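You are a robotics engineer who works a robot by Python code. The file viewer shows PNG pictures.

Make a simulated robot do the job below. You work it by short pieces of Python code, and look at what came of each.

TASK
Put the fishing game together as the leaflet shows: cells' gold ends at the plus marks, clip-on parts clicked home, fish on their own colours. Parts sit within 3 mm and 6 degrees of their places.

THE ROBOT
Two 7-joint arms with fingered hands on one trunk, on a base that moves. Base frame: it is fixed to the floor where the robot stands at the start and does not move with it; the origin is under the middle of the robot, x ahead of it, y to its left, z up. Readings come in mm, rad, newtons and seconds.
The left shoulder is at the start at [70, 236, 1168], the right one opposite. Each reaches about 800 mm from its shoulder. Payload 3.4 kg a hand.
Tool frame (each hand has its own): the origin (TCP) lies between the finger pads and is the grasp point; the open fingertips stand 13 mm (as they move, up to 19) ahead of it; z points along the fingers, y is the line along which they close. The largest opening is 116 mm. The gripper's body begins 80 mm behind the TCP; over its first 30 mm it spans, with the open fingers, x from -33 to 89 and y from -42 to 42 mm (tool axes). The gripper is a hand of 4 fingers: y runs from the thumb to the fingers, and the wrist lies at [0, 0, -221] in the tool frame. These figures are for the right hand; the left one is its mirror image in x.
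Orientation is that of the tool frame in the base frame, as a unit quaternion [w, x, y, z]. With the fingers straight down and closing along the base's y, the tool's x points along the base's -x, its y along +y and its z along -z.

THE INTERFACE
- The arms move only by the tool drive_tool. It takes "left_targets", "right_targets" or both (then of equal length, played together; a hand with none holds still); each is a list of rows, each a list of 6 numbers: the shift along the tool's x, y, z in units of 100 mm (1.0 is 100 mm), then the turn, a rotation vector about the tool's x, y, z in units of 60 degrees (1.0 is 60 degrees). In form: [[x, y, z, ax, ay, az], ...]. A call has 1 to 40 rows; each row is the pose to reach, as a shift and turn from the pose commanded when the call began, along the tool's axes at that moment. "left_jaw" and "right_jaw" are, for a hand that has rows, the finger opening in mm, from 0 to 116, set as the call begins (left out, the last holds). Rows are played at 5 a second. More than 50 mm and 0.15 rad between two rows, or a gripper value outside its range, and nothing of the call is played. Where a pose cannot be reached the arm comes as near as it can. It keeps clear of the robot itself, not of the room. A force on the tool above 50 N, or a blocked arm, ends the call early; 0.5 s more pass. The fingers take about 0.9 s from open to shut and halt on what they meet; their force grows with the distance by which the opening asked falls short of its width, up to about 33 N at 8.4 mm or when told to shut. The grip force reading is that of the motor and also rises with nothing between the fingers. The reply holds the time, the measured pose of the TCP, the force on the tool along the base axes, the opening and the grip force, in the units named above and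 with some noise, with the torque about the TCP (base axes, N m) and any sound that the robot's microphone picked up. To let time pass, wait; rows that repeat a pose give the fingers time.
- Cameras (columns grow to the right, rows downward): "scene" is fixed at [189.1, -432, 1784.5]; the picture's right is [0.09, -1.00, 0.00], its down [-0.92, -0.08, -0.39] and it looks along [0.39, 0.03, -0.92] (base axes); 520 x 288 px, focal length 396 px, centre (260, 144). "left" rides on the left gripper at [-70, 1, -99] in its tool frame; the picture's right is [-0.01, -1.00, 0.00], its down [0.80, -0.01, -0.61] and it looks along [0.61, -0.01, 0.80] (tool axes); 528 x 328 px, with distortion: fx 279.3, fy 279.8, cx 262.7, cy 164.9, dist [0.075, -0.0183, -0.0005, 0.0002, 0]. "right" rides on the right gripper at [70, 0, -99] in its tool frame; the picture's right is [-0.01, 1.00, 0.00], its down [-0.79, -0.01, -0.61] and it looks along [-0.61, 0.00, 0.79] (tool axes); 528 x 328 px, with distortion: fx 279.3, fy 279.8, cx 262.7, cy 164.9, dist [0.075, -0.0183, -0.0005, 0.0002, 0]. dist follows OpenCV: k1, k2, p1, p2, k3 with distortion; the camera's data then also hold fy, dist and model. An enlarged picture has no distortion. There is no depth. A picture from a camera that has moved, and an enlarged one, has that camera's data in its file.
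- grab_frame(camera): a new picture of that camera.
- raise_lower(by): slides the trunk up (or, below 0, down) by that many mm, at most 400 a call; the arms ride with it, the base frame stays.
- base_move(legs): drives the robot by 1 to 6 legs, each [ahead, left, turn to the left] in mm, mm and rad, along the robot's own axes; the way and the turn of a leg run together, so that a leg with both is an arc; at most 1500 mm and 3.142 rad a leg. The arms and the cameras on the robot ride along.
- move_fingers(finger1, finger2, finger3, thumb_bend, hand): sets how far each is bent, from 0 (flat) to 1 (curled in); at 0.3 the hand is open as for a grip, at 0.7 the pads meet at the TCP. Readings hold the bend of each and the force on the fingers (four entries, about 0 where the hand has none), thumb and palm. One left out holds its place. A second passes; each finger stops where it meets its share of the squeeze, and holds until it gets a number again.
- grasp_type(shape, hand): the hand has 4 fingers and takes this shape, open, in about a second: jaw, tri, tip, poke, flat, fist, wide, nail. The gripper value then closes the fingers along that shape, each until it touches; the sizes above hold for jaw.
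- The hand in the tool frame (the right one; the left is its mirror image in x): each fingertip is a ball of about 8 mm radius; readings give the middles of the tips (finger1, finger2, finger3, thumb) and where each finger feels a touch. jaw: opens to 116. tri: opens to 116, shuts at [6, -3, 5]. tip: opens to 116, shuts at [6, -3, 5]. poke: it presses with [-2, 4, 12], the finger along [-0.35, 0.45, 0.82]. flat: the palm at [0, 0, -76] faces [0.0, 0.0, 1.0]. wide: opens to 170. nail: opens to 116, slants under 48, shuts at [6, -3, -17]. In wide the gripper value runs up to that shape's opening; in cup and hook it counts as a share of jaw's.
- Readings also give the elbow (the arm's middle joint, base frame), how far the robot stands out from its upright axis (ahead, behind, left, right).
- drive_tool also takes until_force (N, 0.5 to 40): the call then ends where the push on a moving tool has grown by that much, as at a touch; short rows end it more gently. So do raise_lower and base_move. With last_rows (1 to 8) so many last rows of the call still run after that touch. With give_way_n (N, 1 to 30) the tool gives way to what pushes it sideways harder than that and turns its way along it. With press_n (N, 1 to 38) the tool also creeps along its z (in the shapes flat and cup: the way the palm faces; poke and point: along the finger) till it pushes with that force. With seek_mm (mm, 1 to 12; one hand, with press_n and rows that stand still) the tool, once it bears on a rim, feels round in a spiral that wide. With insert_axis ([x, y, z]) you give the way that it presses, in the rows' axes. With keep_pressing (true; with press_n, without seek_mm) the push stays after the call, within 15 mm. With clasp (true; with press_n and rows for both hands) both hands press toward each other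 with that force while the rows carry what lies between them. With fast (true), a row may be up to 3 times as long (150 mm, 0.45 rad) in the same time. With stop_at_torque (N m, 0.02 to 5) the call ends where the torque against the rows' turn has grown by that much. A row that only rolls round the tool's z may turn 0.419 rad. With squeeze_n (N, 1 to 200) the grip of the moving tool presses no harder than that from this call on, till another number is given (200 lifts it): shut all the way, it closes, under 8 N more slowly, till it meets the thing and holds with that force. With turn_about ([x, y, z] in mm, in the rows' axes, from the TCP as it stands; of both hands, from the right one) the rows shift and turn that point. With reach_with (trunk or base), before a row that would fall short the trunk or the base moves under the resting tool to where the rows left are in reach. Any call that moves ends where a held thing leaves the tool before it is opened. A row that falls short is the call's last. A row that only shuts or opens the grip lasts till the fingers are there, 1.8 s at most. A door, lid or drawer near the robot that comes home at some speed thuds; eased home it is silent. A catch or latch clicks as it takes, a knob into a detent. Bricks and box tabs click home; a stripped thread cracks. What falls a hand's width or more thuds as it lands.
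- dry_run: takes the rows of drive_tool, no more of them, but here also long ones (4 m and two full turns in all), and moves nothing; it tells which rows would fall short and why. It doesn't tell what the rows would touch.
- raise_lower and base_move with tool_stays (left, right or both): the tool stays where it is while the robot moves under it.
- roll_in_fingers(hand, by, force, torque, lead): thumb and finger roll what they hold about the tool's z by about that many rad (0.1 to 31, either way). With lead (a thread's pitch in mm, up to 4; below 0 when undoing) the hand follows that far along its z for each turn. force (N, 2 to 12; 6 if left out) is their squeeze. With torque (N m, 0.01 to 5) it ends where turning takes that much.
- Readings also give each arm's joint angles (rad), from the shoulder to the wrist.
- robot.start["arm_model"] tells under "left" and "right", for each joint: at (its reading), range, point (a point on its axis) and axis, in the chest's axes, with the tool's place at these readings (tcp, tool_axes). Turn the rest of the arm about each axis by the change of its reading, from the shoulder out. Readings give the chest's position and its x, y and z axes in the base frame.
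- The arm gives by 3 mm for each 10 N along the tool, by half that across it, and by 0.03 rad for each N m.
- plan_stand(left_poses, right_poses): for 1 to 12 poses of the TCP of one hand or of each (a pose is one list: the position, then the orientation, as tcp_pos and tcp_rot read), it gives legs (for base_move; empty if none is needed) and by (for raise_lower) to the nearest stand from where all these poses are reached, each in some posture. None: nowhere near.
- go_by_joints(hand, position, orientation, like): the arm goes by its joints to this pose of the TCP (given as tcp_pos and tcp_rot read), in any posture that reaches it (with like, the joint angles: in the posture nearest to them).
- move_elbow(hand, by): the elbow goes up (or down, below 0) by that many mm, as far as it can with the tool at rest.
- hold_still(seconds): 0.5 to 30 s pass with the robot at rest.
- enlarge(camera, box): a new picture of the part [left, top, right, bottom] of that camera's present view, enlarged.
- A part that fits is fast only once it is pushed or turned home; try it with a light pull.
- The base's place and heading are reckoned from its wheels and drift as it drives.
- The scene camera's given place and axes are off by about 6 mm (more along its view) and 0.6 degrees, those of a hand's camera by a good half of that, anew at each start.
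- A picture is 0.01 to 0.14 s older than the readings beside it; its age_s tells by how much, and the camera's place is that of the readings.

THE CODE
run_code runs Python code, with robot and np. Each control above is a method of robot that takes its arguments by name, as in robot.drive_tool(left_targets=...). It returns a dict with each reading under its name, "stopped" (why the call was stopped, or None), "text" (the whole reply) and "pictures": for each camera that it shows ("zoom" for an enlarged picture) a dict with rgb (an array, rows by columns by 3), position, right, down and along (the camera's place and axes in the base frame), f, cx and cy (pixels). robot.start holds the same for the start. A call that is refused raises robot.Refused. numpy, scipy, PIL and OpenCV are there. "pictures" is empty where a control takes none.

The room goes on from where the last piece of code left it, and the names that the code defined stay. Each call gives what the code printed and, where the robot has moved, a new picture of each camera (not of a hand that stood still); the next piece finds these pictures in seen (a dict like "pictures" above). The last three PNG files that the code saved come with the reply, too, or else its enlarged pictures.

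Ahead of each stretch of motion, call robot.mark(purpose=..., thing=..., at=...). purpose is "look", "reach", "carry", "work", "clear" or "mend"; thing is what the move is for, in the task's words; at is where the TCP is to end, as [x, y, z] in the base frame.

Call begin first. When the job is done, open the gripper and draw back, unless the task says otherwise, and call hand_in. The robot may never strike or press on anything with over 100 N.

Request:
begin()

```text
The code runs in /workdir/runs/start0.
t: 0.0
left_tcp_pos: [403.8, -79.9, 1043.1]
left_tcp_rot: [-0.001, 0.0, 1.0, 0.001]
left_wrist_force: [0.0, -0.9, -0.3]
left_ft_torque: [0.02, -0.02, -0.03]
left_gripper_width: 115.7
left_grasp_force: 0.1
left_shape: jaw
left_bend: [0.3, 0.3, 0.3, 0.3]
left_finger forces: [0.0, 0.0, 0.0, 0.0, 0.0, 0.0]
left_fingertips: [[-18.6, 66.3, 4.5], [19.5, 65.9, 5.1], [18.4, -66.5, 4.8], [-19.7, -65.4, 4.9]]
left_joint angles: [1.733, 0.033, -1.443, 1.473, -1.422, 1.717, -0.112]
left_elbow: [342.2, 217.2, 1218.2]
right_tcp_pos: [309.2, -360.5, 1052.8]
right_tcp_rot: [-0.002, 0.001, 1.0, 0.0]
right_wrist_force: [-1.2, 0.0, 0.5]
right_ft_torque: [0.03, 0.01, -0.02]
right_gripper_width: 115.9
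right_grasp_force: 0.0
right_shape: jaw
right_bend: [0.3, 0.3, 0.3, 0.3]
right_finger forces: [0.1, 0.1, 0.1, 0.0, 0.0, 0.1]
right_fingertips: [[19.3, 65.7, 4.8], [-18.4, 65.7, 4.7], [-18.9, -66.2, 4.9], [18.6, -65.9, 4.4]]
right_joint angles: [0.763, 1.878, -0.45, 2.309, -1.183, 1.662, 2.147]
right_elbow: [40.7, -499.1, 1239.1]
trunk travel left (down, up): [-675.0, 265.0]
robot x, y, heading: [-1.1, -0.5, -0.001]
stands out: [499.0, 263.0, 291.0, 576.0]
chest position: [1.2, -2.6, 1168.8]
chest axes: [[1.0, 0.0, -0.002], [0.0, 1.0, 0.0017], [0.002, -0.0017, 1.0]]
at 0 s; pictures: scene, right, left
```

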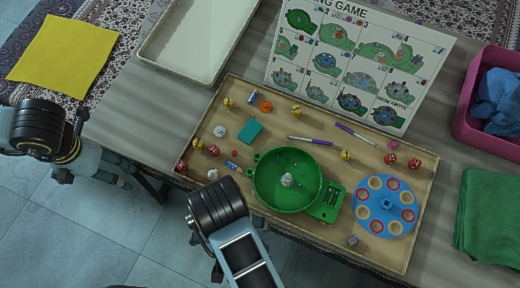

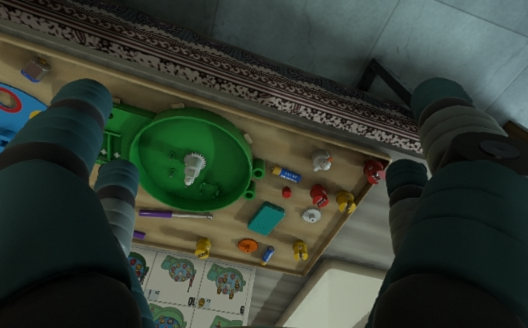

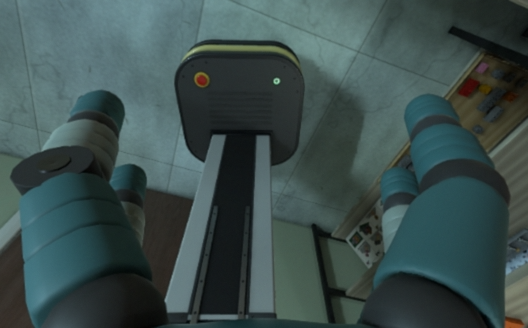

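```python
import numpy as np, cv2
from PIL import Image
print(robot.start.keys())
for k,v in robot.start['pictures'].items():
    print(k,{a:(b if a!='rgb' else b.shape) for a,b in v.items()})
def zoom(cam,box,name):
    r=robot.enlarge(camera=cam,box=box)
    p=r['pictures']['zoom']
    Image.fromarray(p['rgb']).save(name)
    print(name,p['rgb'].shape,{a:b for a,b in p.items() if a!='rgb'})
    return p
z1=zoom('scene',[255,0,465,145],'z1.png')
z2=zoom('scene',[165,65,315,215],'z2.png')
z3=zoom('scene',[295,110,450,280],'z3.png')
```

```text
dict_keys(['stopped', 'text', 't', 'left_tcp_pos', 'left_tcp_rot', 'left_wrist_force', 'left_ft_torque', 'left_gripper_width', 'left_grasp_force', 'left_shape', 'left_bend', 'left_finger forces', 'left_fingertips', 'left_joint angles', 'left_elbow', 'right_tcp_pos', 'right_tcp_rot', 'right_wrist_force', 'right_ft_torque', 'right_gripper_width', 'right_grasp_force', 'right_shape', 'right_bend', 'right_finger forces', 'right_fingertips', 'right_joint angles', 'right_elbow', 'trunk travel left (down, up)', 'robot x, y, heading', 'stands out', 'chest position', 'chest axes', 'pictures', 'arm_model'])
scene {'position': array([ 189.1, -432. , 1784.5]), 'right': array([ 0.0857, -0.9963,  0.    ]), 'down': array([-0.9187, -0.079 , -0.3871]), 'along': array([ 0.3857,  0.0332, -0.922 ]), 'f': 395.6, 'cx': 260.0, 'cy': 144.0, 'age_s': 0.074, 'rgb': (288, 520, 3)}
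right {'position': array([ 239.4, -360.5, 1149.9]), 'right': array([0.0088, 1.    , 0.0027]), 'down': array([ 0.7974, -0.0087,  0.6034]), 'along': array([ 0.6034, -0.0031, -0.7975]), 'f': 279.3, 'cx': 262.7, 'cy': 164.9, 'fy': 279.8, 'dist': array([ 0.075 , -0.0183, -0.0005,  0.0002,  0.    ]), 'model': 'radial', 'age_s': 0.049, 'rgb': (328, 528, 3)}
left {'position': array([ 473.9,  -79. , 1140.8]), 'right': array([ 0.0093, -1.    , -0.001 ]), 'down': array([-0.7943, -0.0079,  0.6075]), 'along': array([-0.6075, -0.0048, -0.7943]), 'f': 279.3, 'cx': 262.7, 'cy': 164.9, 'fy': 279.8, 'dist': array([ 0.075 , -0.0183, -0.0005,  0.0002,  0.    ]), 'model': 'radial', 'age_s': 0.032, 'rgb': (328, 528, 3)}
z1.png (288, 520, 3) {'position': array([ 189.1, -432. , 1784.5]), 'right': array([ 0.0857, -0.9963,  0.    ]), 'down': array([-0.9187, -0.079 , -0.3871]), 'along': array([ 0.3857,  0.0332, -0.922 ]), 'f': 785.8, 'cx': 61.4, 'cy': 286.0, 'age_s': 0.074}
z2.png (288, 520, 3) {'position': array([ 189.1, -432. , 1784.5]), 'right': array([ 0.0857, -0.9963,  0.    ]), 'down': array([-0.9187, -0.079 , -0.3871]), 'along': array([ 0.3857,  0.0332, -0.922 ]), 'f': 759.6, 'cx': 298.4, 'cy': 151.7, 'age_s': 0.074}
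z3.png (288, 520, 3) {'position': array([ 189.1, -432. , 1784.5]), 'right': array([ 0.0857, -0.9963,  0.    ]), 'down': array([-0.9187, -0.079 , -0.3871]), 'along': array([ 0.3857,  0.0332, -0.922 ]), 'f': 670.3, 'cx': 79.5, 'cy': 57.6, 'age_s': 0.074}
at 0 s; pictures: z1.png, z2.png, z3.png
```

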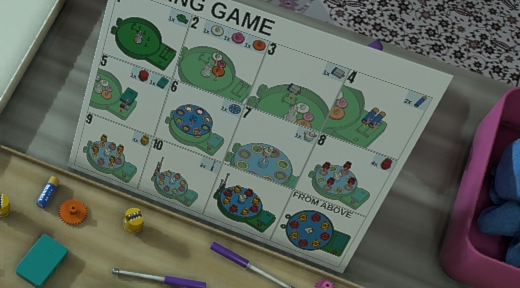

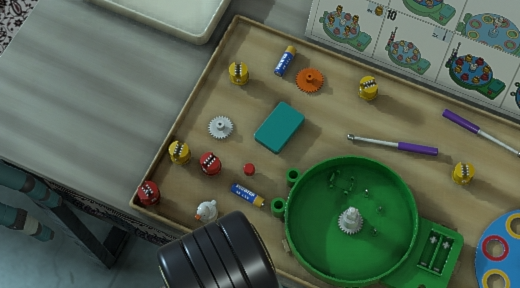

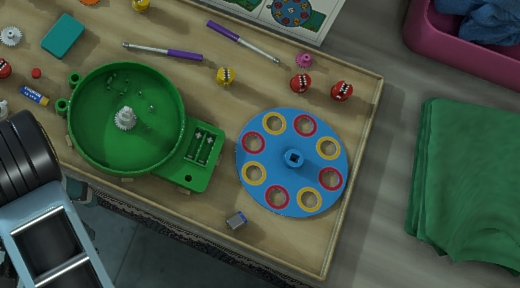

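```python
def mosaic(cam,box,S=6.0,name=None):
    # returns virtual pinhole picture at S times
    x0,y0,x1,y1=box
    base=robot.grab_frame(camera=cam)['pictures'][cam]
    H,W=base['rgb'].shape[:2]
    tw,th=W/S,H/S
    f=base['f']*S
    OW,OH=int((x1-x0)*S),int((y1-y0)*S)
    cx=(base['cx']-x0)*S; cy=(base['cy']-y0)*S
    out=np.zeros((OH,OW,3),np.float32); wt=np.zeros((OH,OW),np.float32)
    nx=max(1,int(np.ceil((x1-x0-tw)/(tw*0.9)))+1); ny=max(1,int(np.ceil((y1-y0-th)/(th*0.9)))+1)
    for yy in np.linspace(y0,max(y0,y1-th),ny):
        for xx in np.linspace(x0,max(x0,x1-tw),nx):
            xx=min(max(xx,0),W-tw); yy2=min(max(yy,0),H-th)
            p=robot.enlarge(camera=cam,box=[float(xx),float(yy2),float(xx+tw),float(yy2+th)])['pictures']['zoom']
            s=f/p['f']
            M=np.array([[s,0,cx-s*p['cx']],[0,s,cy-s*p['cy']]],float)
            im=cv2.warpAffine(p['rgb'].astype(np.float32),M,(OW,OH),flags=cv2.INTER_LINEAR)
            h,w=p['rgb'].shape[:2]
            ww=np.minimum(np.minimum(np.arange(w),np.arange(w)[::-1])[None,:],np.minimum(np.arange(h),np.arange(h)[::-1])[:,None]).astype(np.float32)
            m=cv2.warpAffine(ww,M,(OW,OH))
            out+=im*m[...,None]; wt+=m
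    out=(out/np.maximum(wt,1e-6)[...,None]).clip(0,255).astype(np.uint8)
    P=dict(p); P.update(rgb=out,f=f,cx=cx,cy=cy)
    if name: Image.fromarray(out).save(name)
    return P
import time
t0=time.time()
L=mosaic('scene',[260,0,465,140],6,'leaf.png')
print(time.time()-t0)
T0=mosaic('scene',[165,65,445,280],6,'tray.png')
print(time.time()-t0)
```

```text
7.863091230392456
24.012699842453003
at 0 s; pictures: leaf.png, tray.png
```

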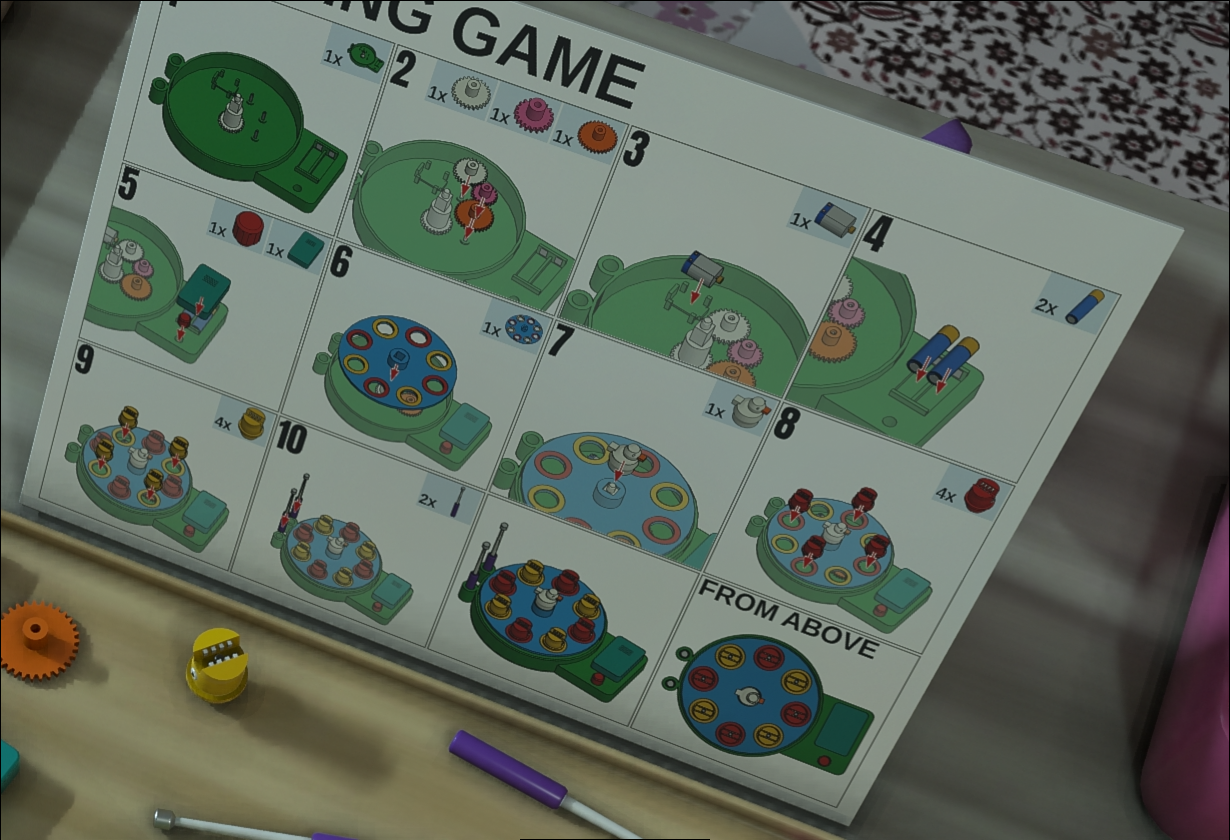

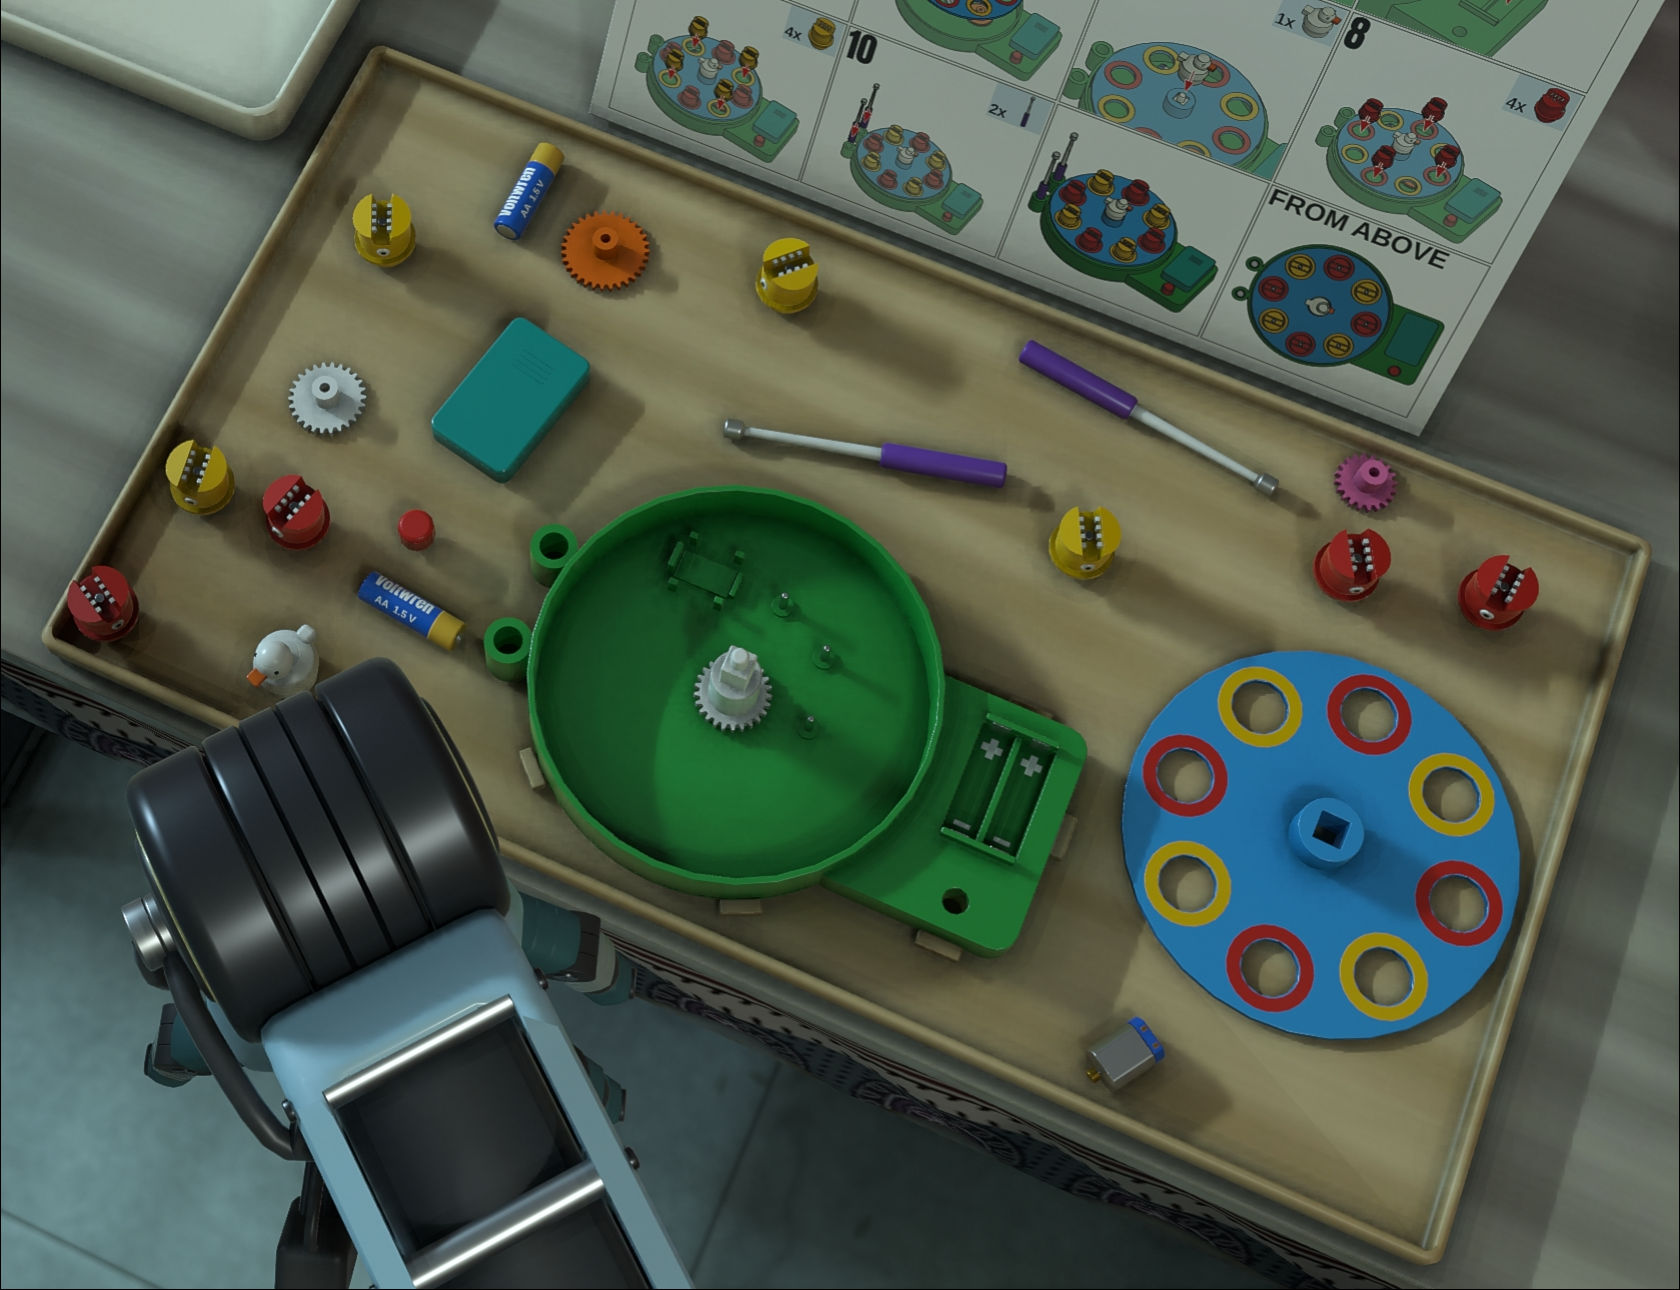

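```python
R0=mosaic('right',[0,40,400,328],4,'r0.png')
def crop(P,box,s,name,gain=1.0):
    x0,y0,x1,y1=box
    im=P['rgb'][y0:y1,x0:x1]
    im=cv2.resize(im,None,fx=s,fy=s,interpolation=cv2.INTER_CUBIC)
    im=(255*((im/255.*gain).clip(0,1))**0.8).astype(np.uint8)
    Image.fromarray(im).save(name)
crop(L,[330,30,880,420],3,'l1.png',1.4)
crop(L,[480,200,1140,600],2.5,'l2.png',1.4)
```

```text
at 0 s; pictures: r0.png, l1.png, l2.png
```

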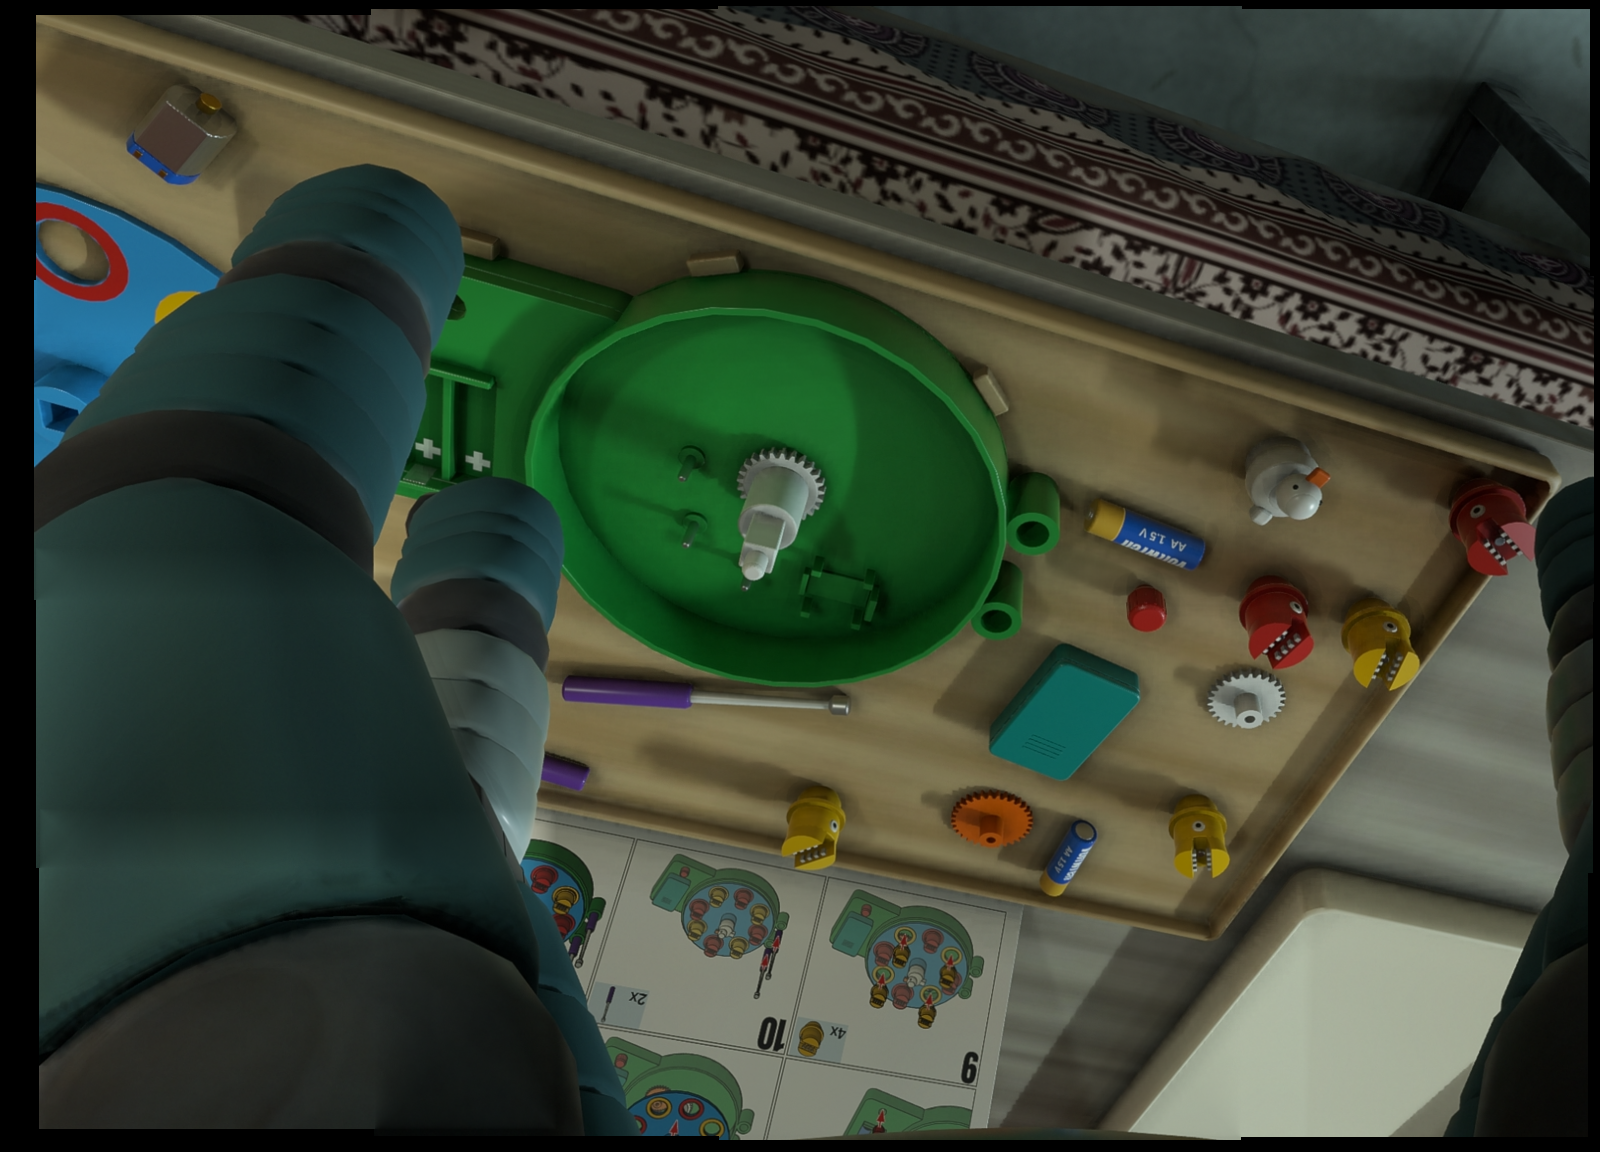

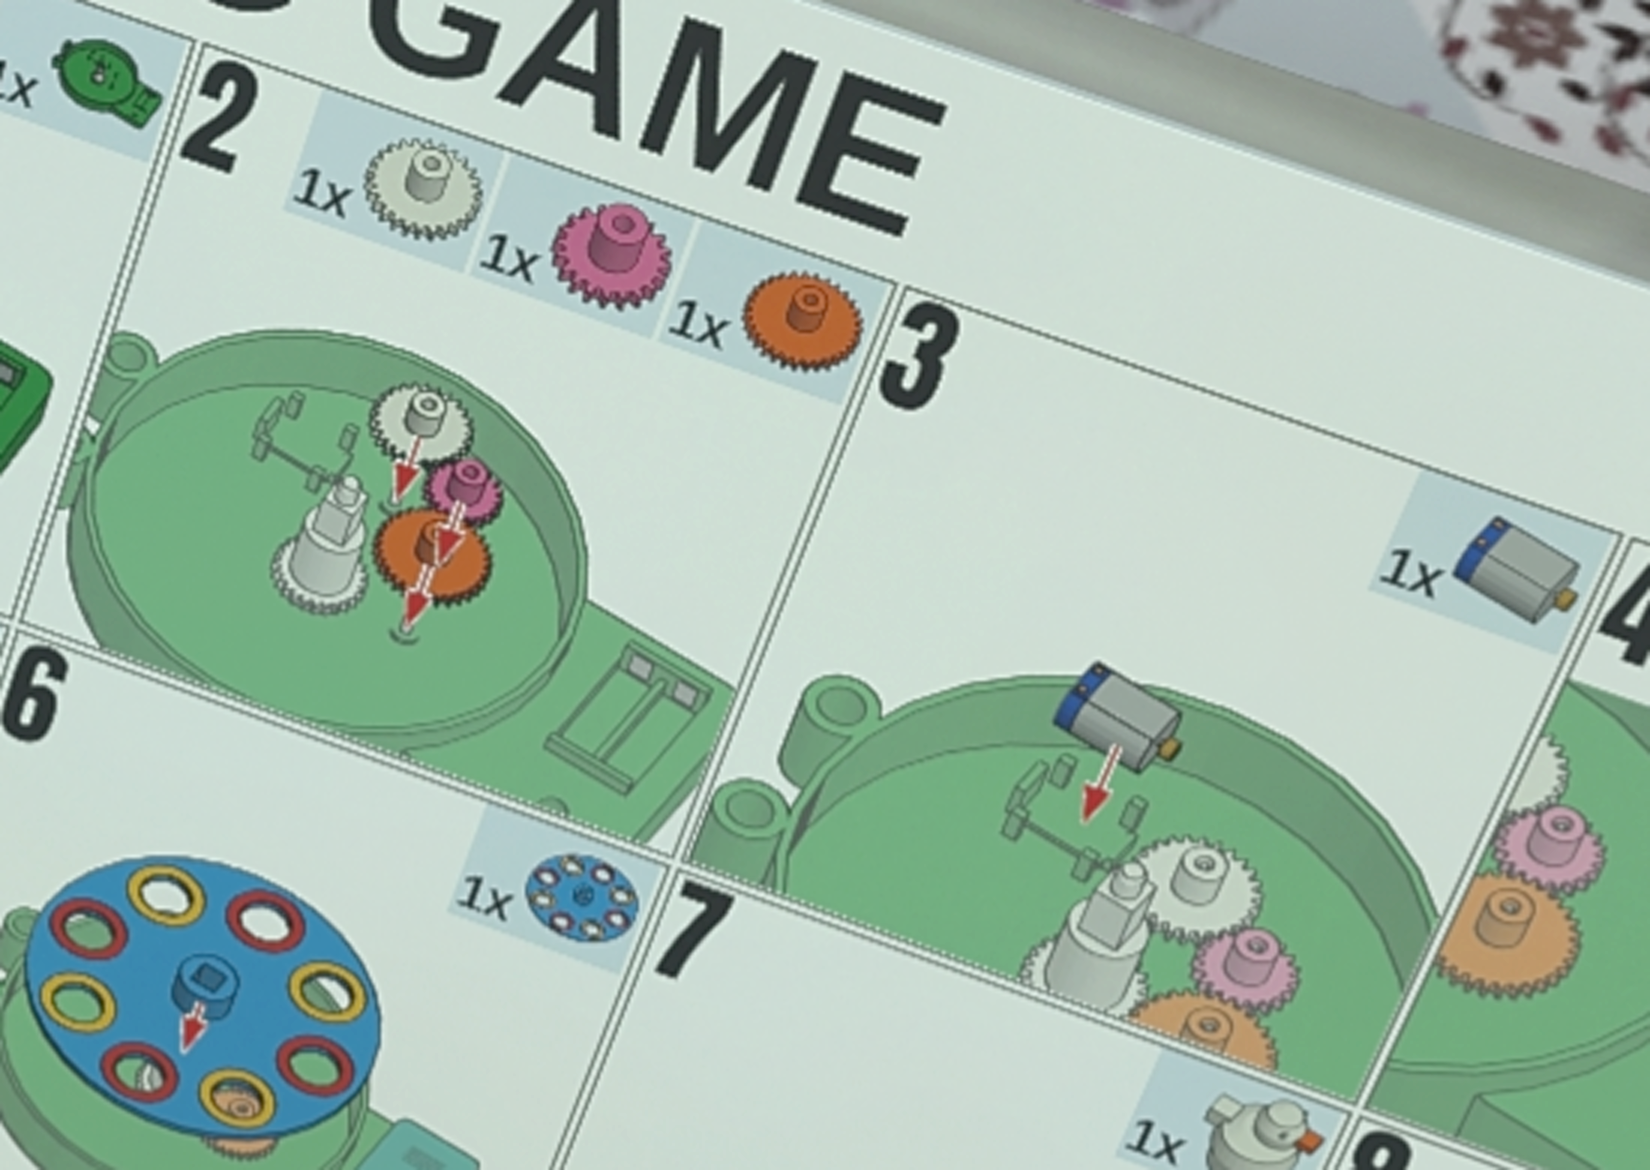

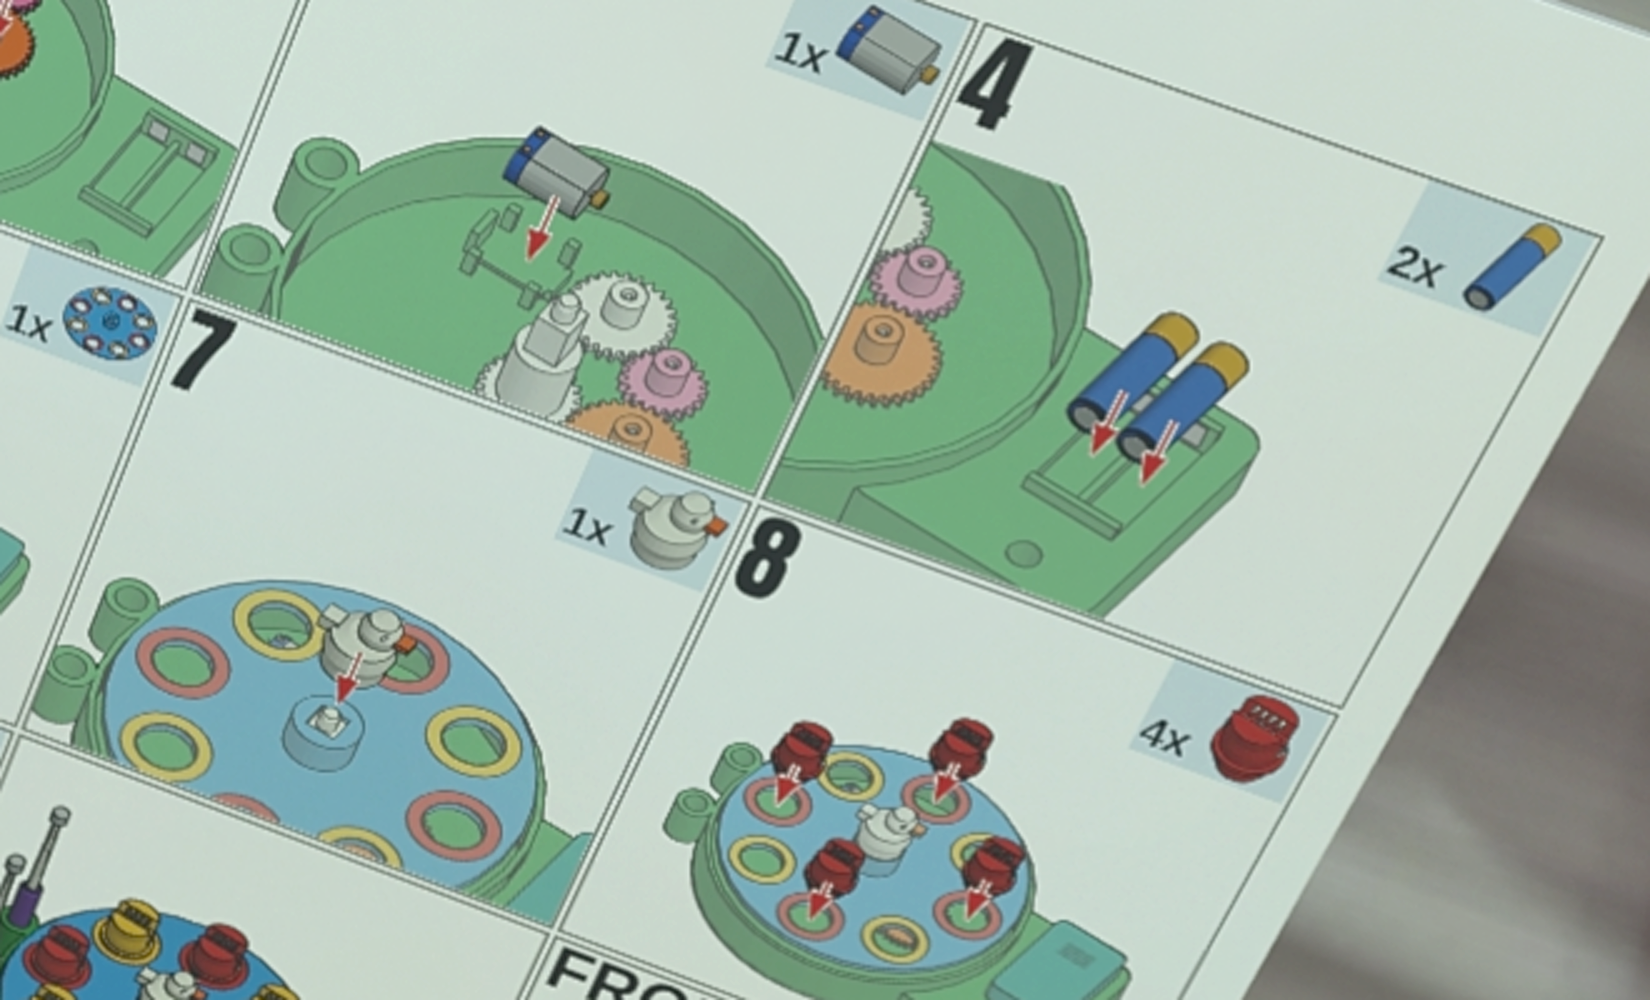

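```python
crop(L,[60,20,400,420],3.5,'l1.png',1.4)
crop(L,[230,430,920,800],2.5,'l2.png',1.4)
crop(T0,[470,470,1110,980],2.6,'l3.png',1.5)
```

```text
at 0 s; pictures: l1.png, l2.png, l3.png
```

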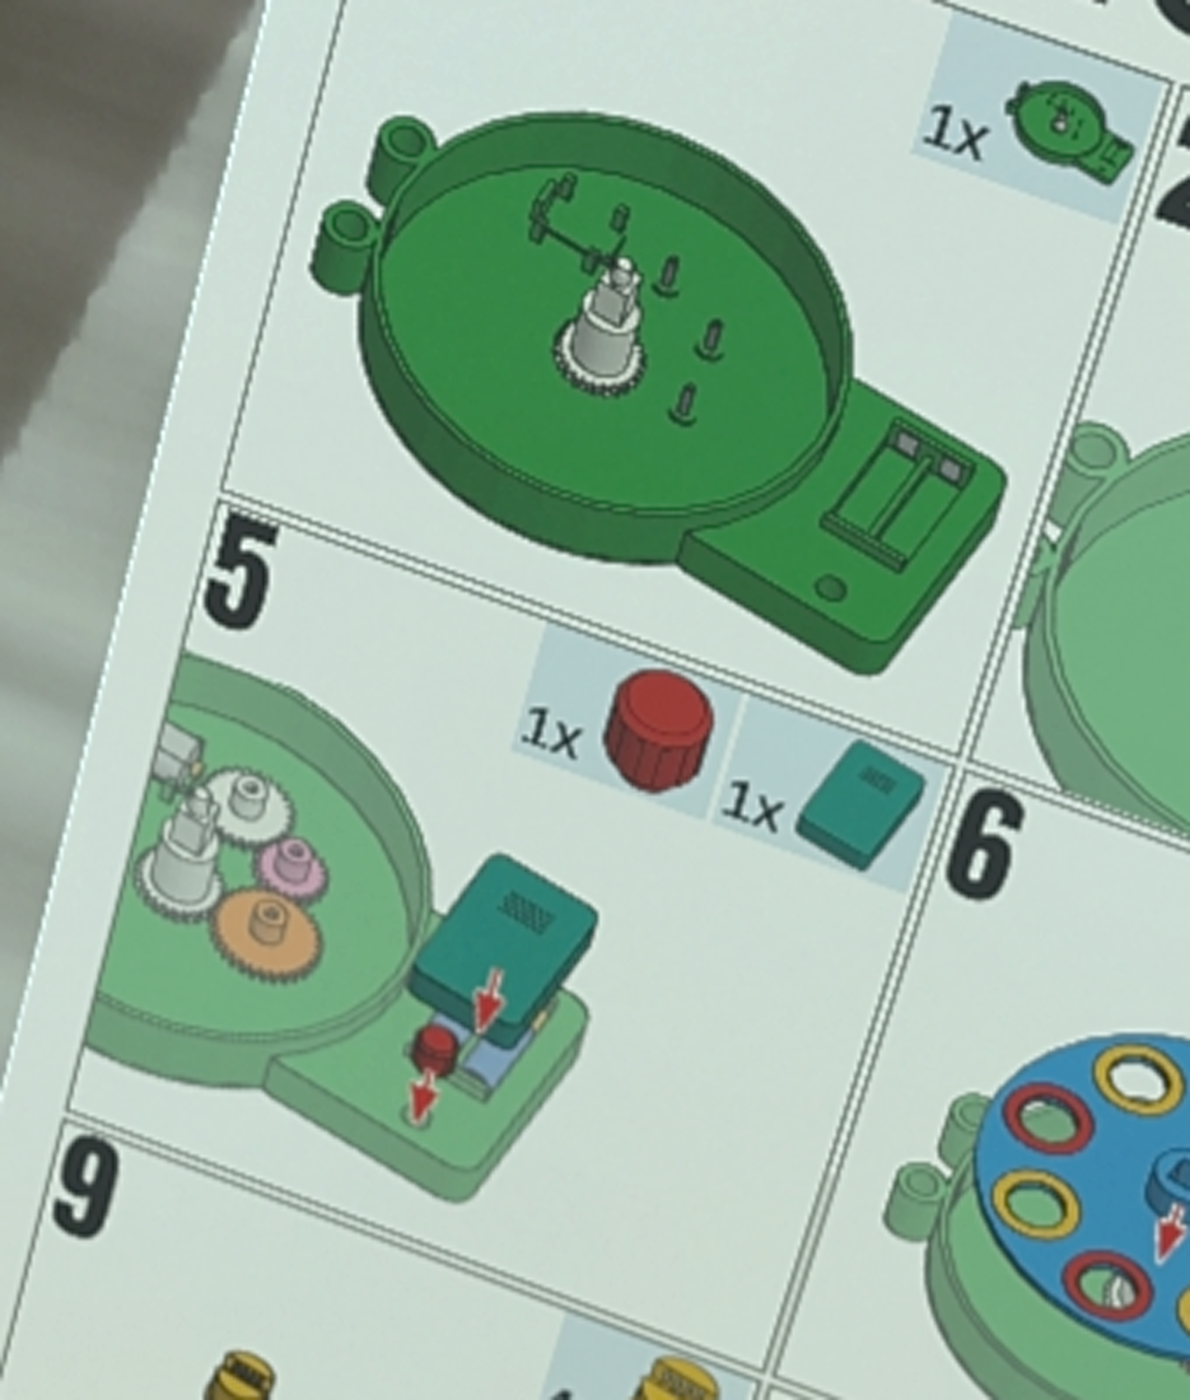

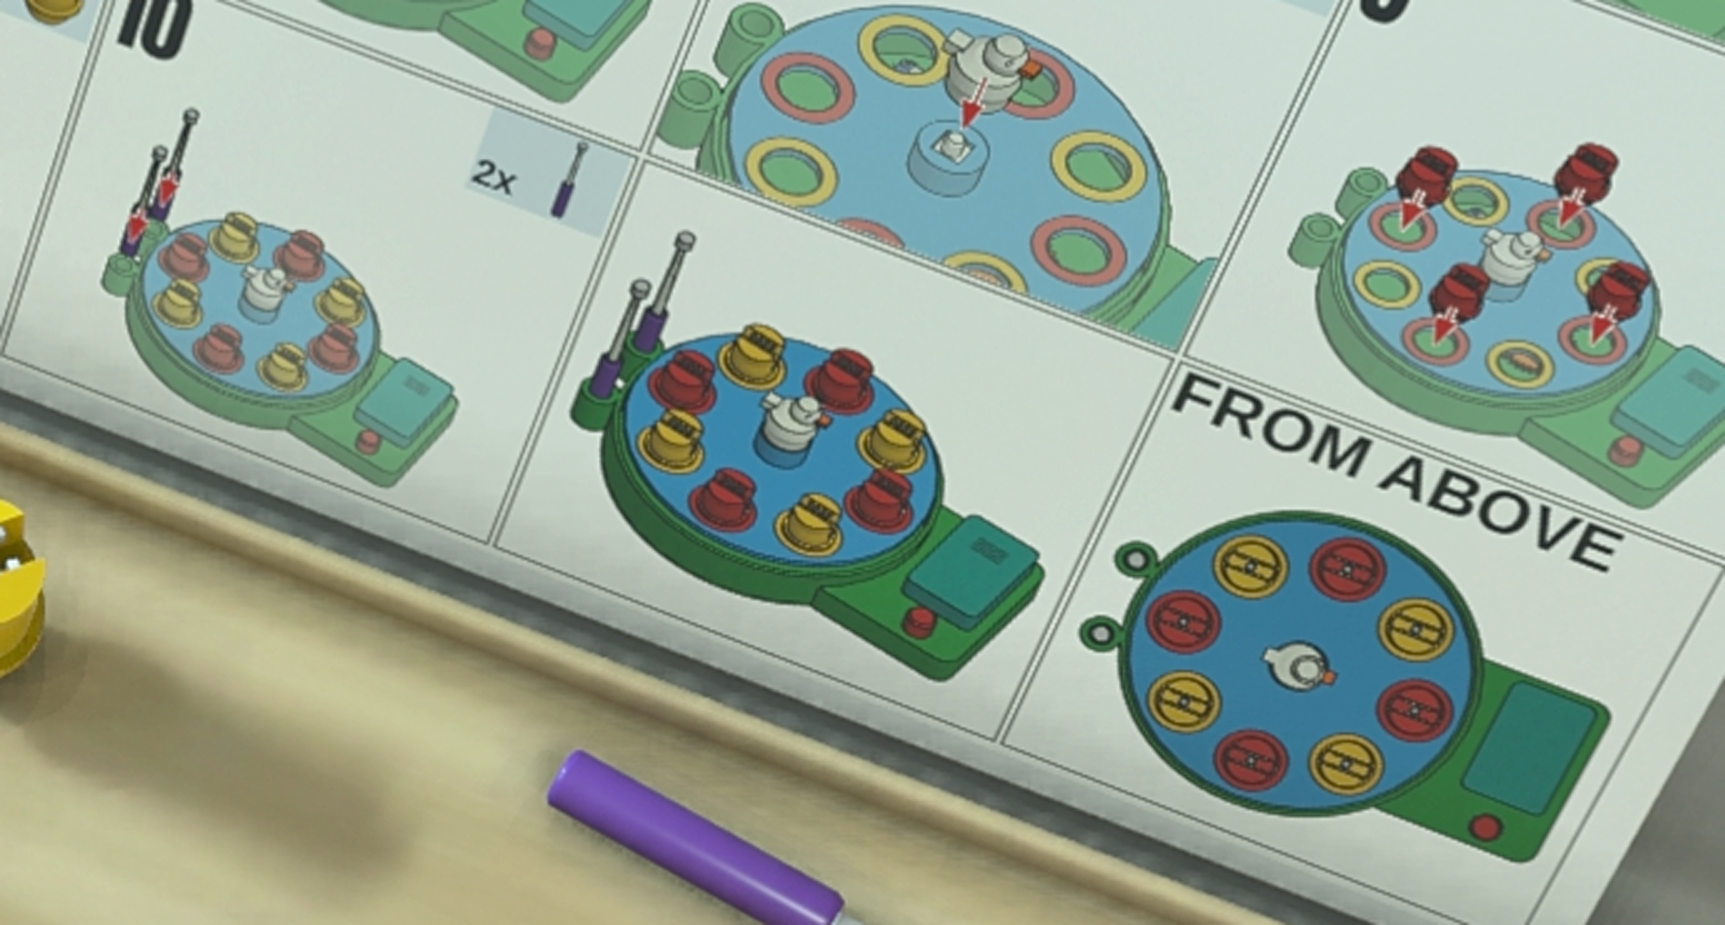

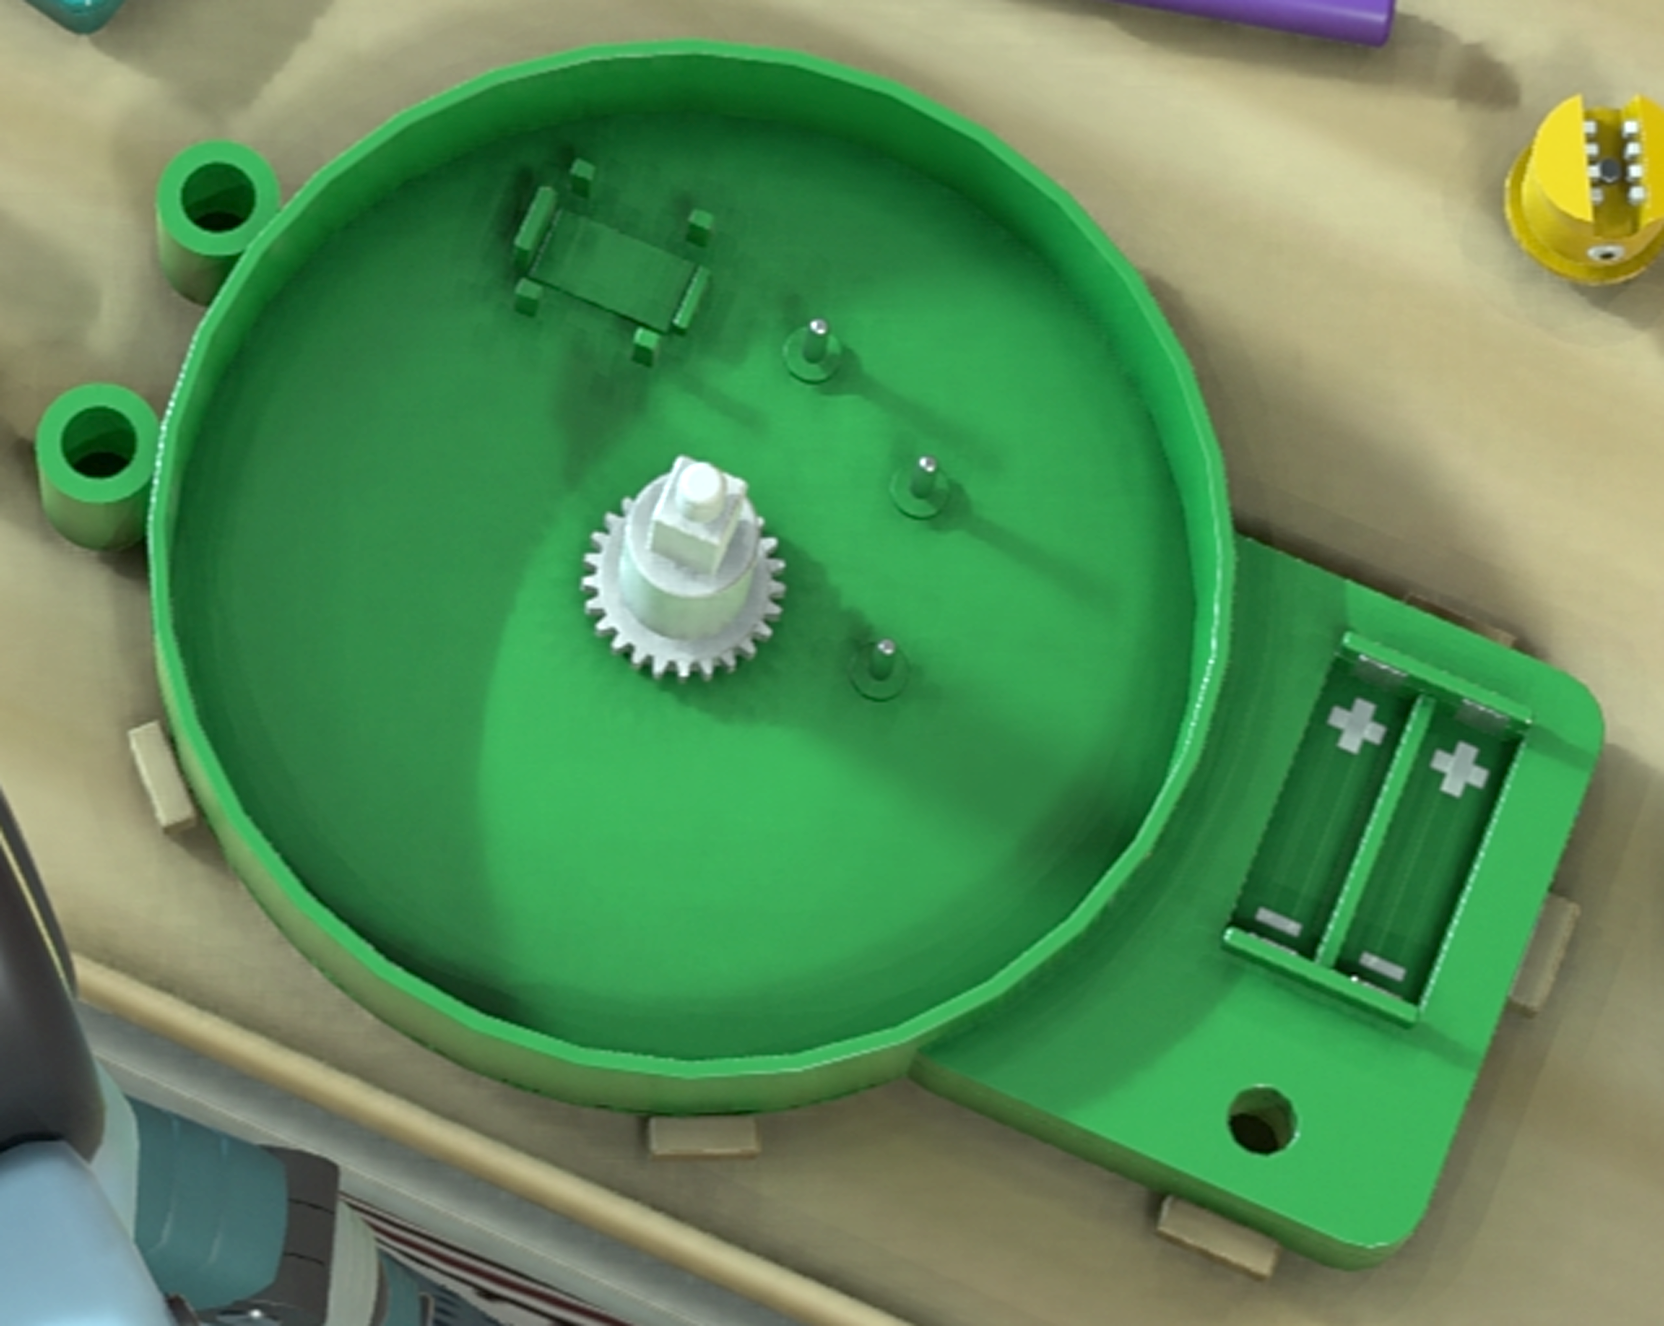

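```python
np.set_printoptions(precision=2,suppress=True,linewidth=160)
from scipy.spatial.transform import Rotation as Rot
def ray(P,u,v):
    d=np.array(P['along'])+np.array(P['right'])*(u-P['cx'])/P['f']+np.array(P['down'])*(v-P['cy'])/P['f']
    return np.array(P['position'],float),d/np.linalg.norm(d)
def onz(P,u,v,z):
    o,d=ray(P,u,v); return o+d*(z-o[2])/d[2]
def proj(P,X):
    d=np.array(X,float)-P['position']
    w=d@np.array(P['along'])
    return np.stack([P['cx']+P['f']*(d@np.array(P['right']))/w,P['cy']+P['f']*(d@np.array(P['down']))/w],-1)
def tri(rays):
    A=np.zeros((3,3));b=np.zeros(3)
    for o,d in rays:
        M=np.eye(3)-np.outer(d,d);A+=M;b+=M@o
    X=np.linalg.solve(A,b)
    return X,[round(float(np.linalg.norm(np.cross(X-o,d))),2) for o,d in rays]
pairs={'pin1':((785,596),(745,587)),'pin2':((826,648),(687,545)),'pin3':((811,719),(682,478)),
'spindle':((740,656),(753,570)),'white':((324,387),(1249,719)),'orange':((605,239),(991,840)),
'hold1':((553,545),(996,620)),'hold2':((508,639),(1033,531)),'plus1':((991,749),(478,461)),'plus2':((1031,765),(428,448)),
'knob':((416,523),(1146,615)),'rodtip':((733,430),(841,704)),'traycorner':((381,49),(1213,935)),'traycorner2':((47,636),(1556,478))}
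for k,(a,b) in pairs.items():
    print(k,*tri([ray(T0,*a),ray(R0,*b)]))
import pprint; pprint.pprint(robot.start['arm_model'])
```

```text
pin1 [ 555.53 -494.82  790.62] [1.96, 1.96]
pin2 [ 532.81 -514.63  789.96] [1.43, 1.43]
pin3 [ 500.15 -510.08  787.86] [1.02, 1.02]
spindle [ 512.   -475.11  830.69] [1.42, 1.42]
white [ 634.66 -275.79  797.96] [4.78, 4.78]
orange [ 723.72 -398.53  797.58] [4.12, 4.12]
hold1 [ 566.66 -388.87  800.84] [3.19, 3.19]
hold2 [ 523.16 -372.6   794.77] [3.41, 3.41]
plus1 [ 493.41 -589.73  785.42] [0.03, 0.03]
plus2 [ 487.46 -607.42  785.15] [0.34, 0.34]
knob [ 575.56 -324.89  789.68] [4.17, 4.17]
rodtip [ 638.19 -466.23  781.79] [3.0, 3.0]
traycorner [ 820.72 -278.56  792.91] [6.1, 6.1]
traycorner2 [ 502.44 -168.91  795.83] [6.41, 6.41]
{'left': {'at': [1.73276,
                 0.03386,
                 -1.44251,
                 1.47236,
                 -1.42175,
                 1.71723,
                 -0.111],
          'axis': [[0.0, -1.0, 0.0017],
                   [-0.1633, 0.0017, 0.9866],
                   [-0.986, -0.0341, -0.1632],
                   [0.1662, -0.1294, -0.9776],
                   [-0.109, 0.9829, -0.1487],
                   [0.9939, 0.1106, 0.0024],
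                   [-0.0027, 0.0025, 1.0]],
          'point': [[67.6, 171.2, -0.1],
                    [67.6, 238.1, -0.2],
                    [148.5, 240.9, 13.2],
                    [337.6, 219.0, 48.3],
                    [376.3, 127.3, 67.0],
                    [398.8, -75.5, 97.7],
                    [399.0, -75.7, 42.7]],
          'range': [[-1.15192, 2.96706],
                    [-0.40143, 2.56563],
                    [-2.56563, 2.56563],
                    [0.03491, 2.51327],
                    [-2.86234, 2.86234],
                    [-2.00713, 2.00713],
                    [-3.00197, 3.00197]],
          'slides': [False, False, False, False, False, False, False],
          'tcp': [399.4, -76.1, -123.7],
          'tool_axes': [[-1.0, 0.0002, -0.0027],
                        [0.0002, 1.0, -0.0025],
                        [0.0027, -0.0025, -1.0]]},
 'right': {'at': [0.76201,
                  1.8785,
                  -0.45117,
                  2.3082,
                  -1.18281,
                  1.66068,
                  2.14675],
           'axis': [[0.0, -1.0, 0.0017],
                    [-0.722, -0.0012, -0.6919],
                    [-0.2096, -0.9527, 0.2203],
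                    [-0.2787, 0.2741, 0.9204],
                    [0.8346, 0.5432, 0.0909],
                    [-0.5452, 0.8383, -0.0038],
                    [0.003, -0.0026, -1.0]],
           'point': [[67.6, -167.2, 0.5],
                     [67.6, -234.1, 0.6],
                     [50.4, -312.3, 18.7],
                     [37.2, -498.4, 70.1],
                     [131.8, -468.4, 89.9],
                     [304.1, -356.3, 108.6],
                     [304.3, -356.5, 53.6]],
           'range': [[-1.15192, 2.96706],
                     [-0.40143, 2.56563],
                     [-2.56563, 2.56563],
                     [0.03491, 2.51327],
                     [-2.86234, 2.86234],
                     [-2.00713, 2.00713],
                     [-3.00197, 3.00197]],
           'slides': [False, False, False, False, False, False, False],
           'tcp': [304.8, -356.9, -112.8],
           'tool_axes': [[-1.0, -0.0007, -0.003],
                         [-0.0007, 1.0, -0.0026],
                         [0.003, -0.0026, -1.0]]}}
at 0 s; pictures: none, as the robot has not moved
```

```python
def ortho(P,z,xr,yr,s,name=None,grid=50,gain=1.3):
    # picture up = +x, right = -y
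    xs=np.arange(xr[1],xr[0],-1/s); ys=np.arange(yr[1],yr[0],-1/s)
    X,Y=np.meshgrid(xs,ys,indexing='ij')
    uv=proj(P,np.stack([X,Y,np.full_like(X,z)],-1)).astype(np.float32)
    im=cv2.remap(P['rgb'],uv[...,0]-0.5,uv[...,1]-0.5,cv2.INTER_CUBIC)
    im=(255*((im/255.*gain).clip(0,1))**0.8).astype(np.uint8)
    if grid:
        for x in np.arange(np.ceil(xr[0]/grid)*grid,xr[1],grid):
            r=int(round((xr[1]-x)*s)); cv2.line(im,(0,r),(im.shape[1],r),(255,255,255),1); cv2.putText(im,'%g'%x,(2,r-2),0,0.45,(255,255,0),1)
        for y in np.arange(np.ceil(yr[0]/grid)*grid,yr[1],grid):
            c=int(round((yr[1]-y)*s)); cv2.line(im,(c,0),(c,im.shape[0]),(255,255,255),1); cv2.putText(im,'%g'%y,(c+2,12),0,0.45,(255,255,0),1)
    if name: Image.fromarray(im).save(name)
    return im
ortho(T0,778,(220,880),(-930,-130),2,'o.png')
for n,uv in {'A':(47,636),'B':(381,49),'C':(1645,546),'D':(1437,1258)}.items(): print(n,onz(T0,*uv,790))
S0=robot.start['pictures']['scene']
ortho(S0,770,(100,1200),(-1200,400),1,'o2.png',100)
```

```text
A [ 507.99 -172.65  790.  ]
B [ 822.84 -284.26  790.  ]
C [ 611.56 -879.78  790.  ]
D [ 296.67 -770.    790.  ]
at 0 s; pictures: o.png, o2.png
```

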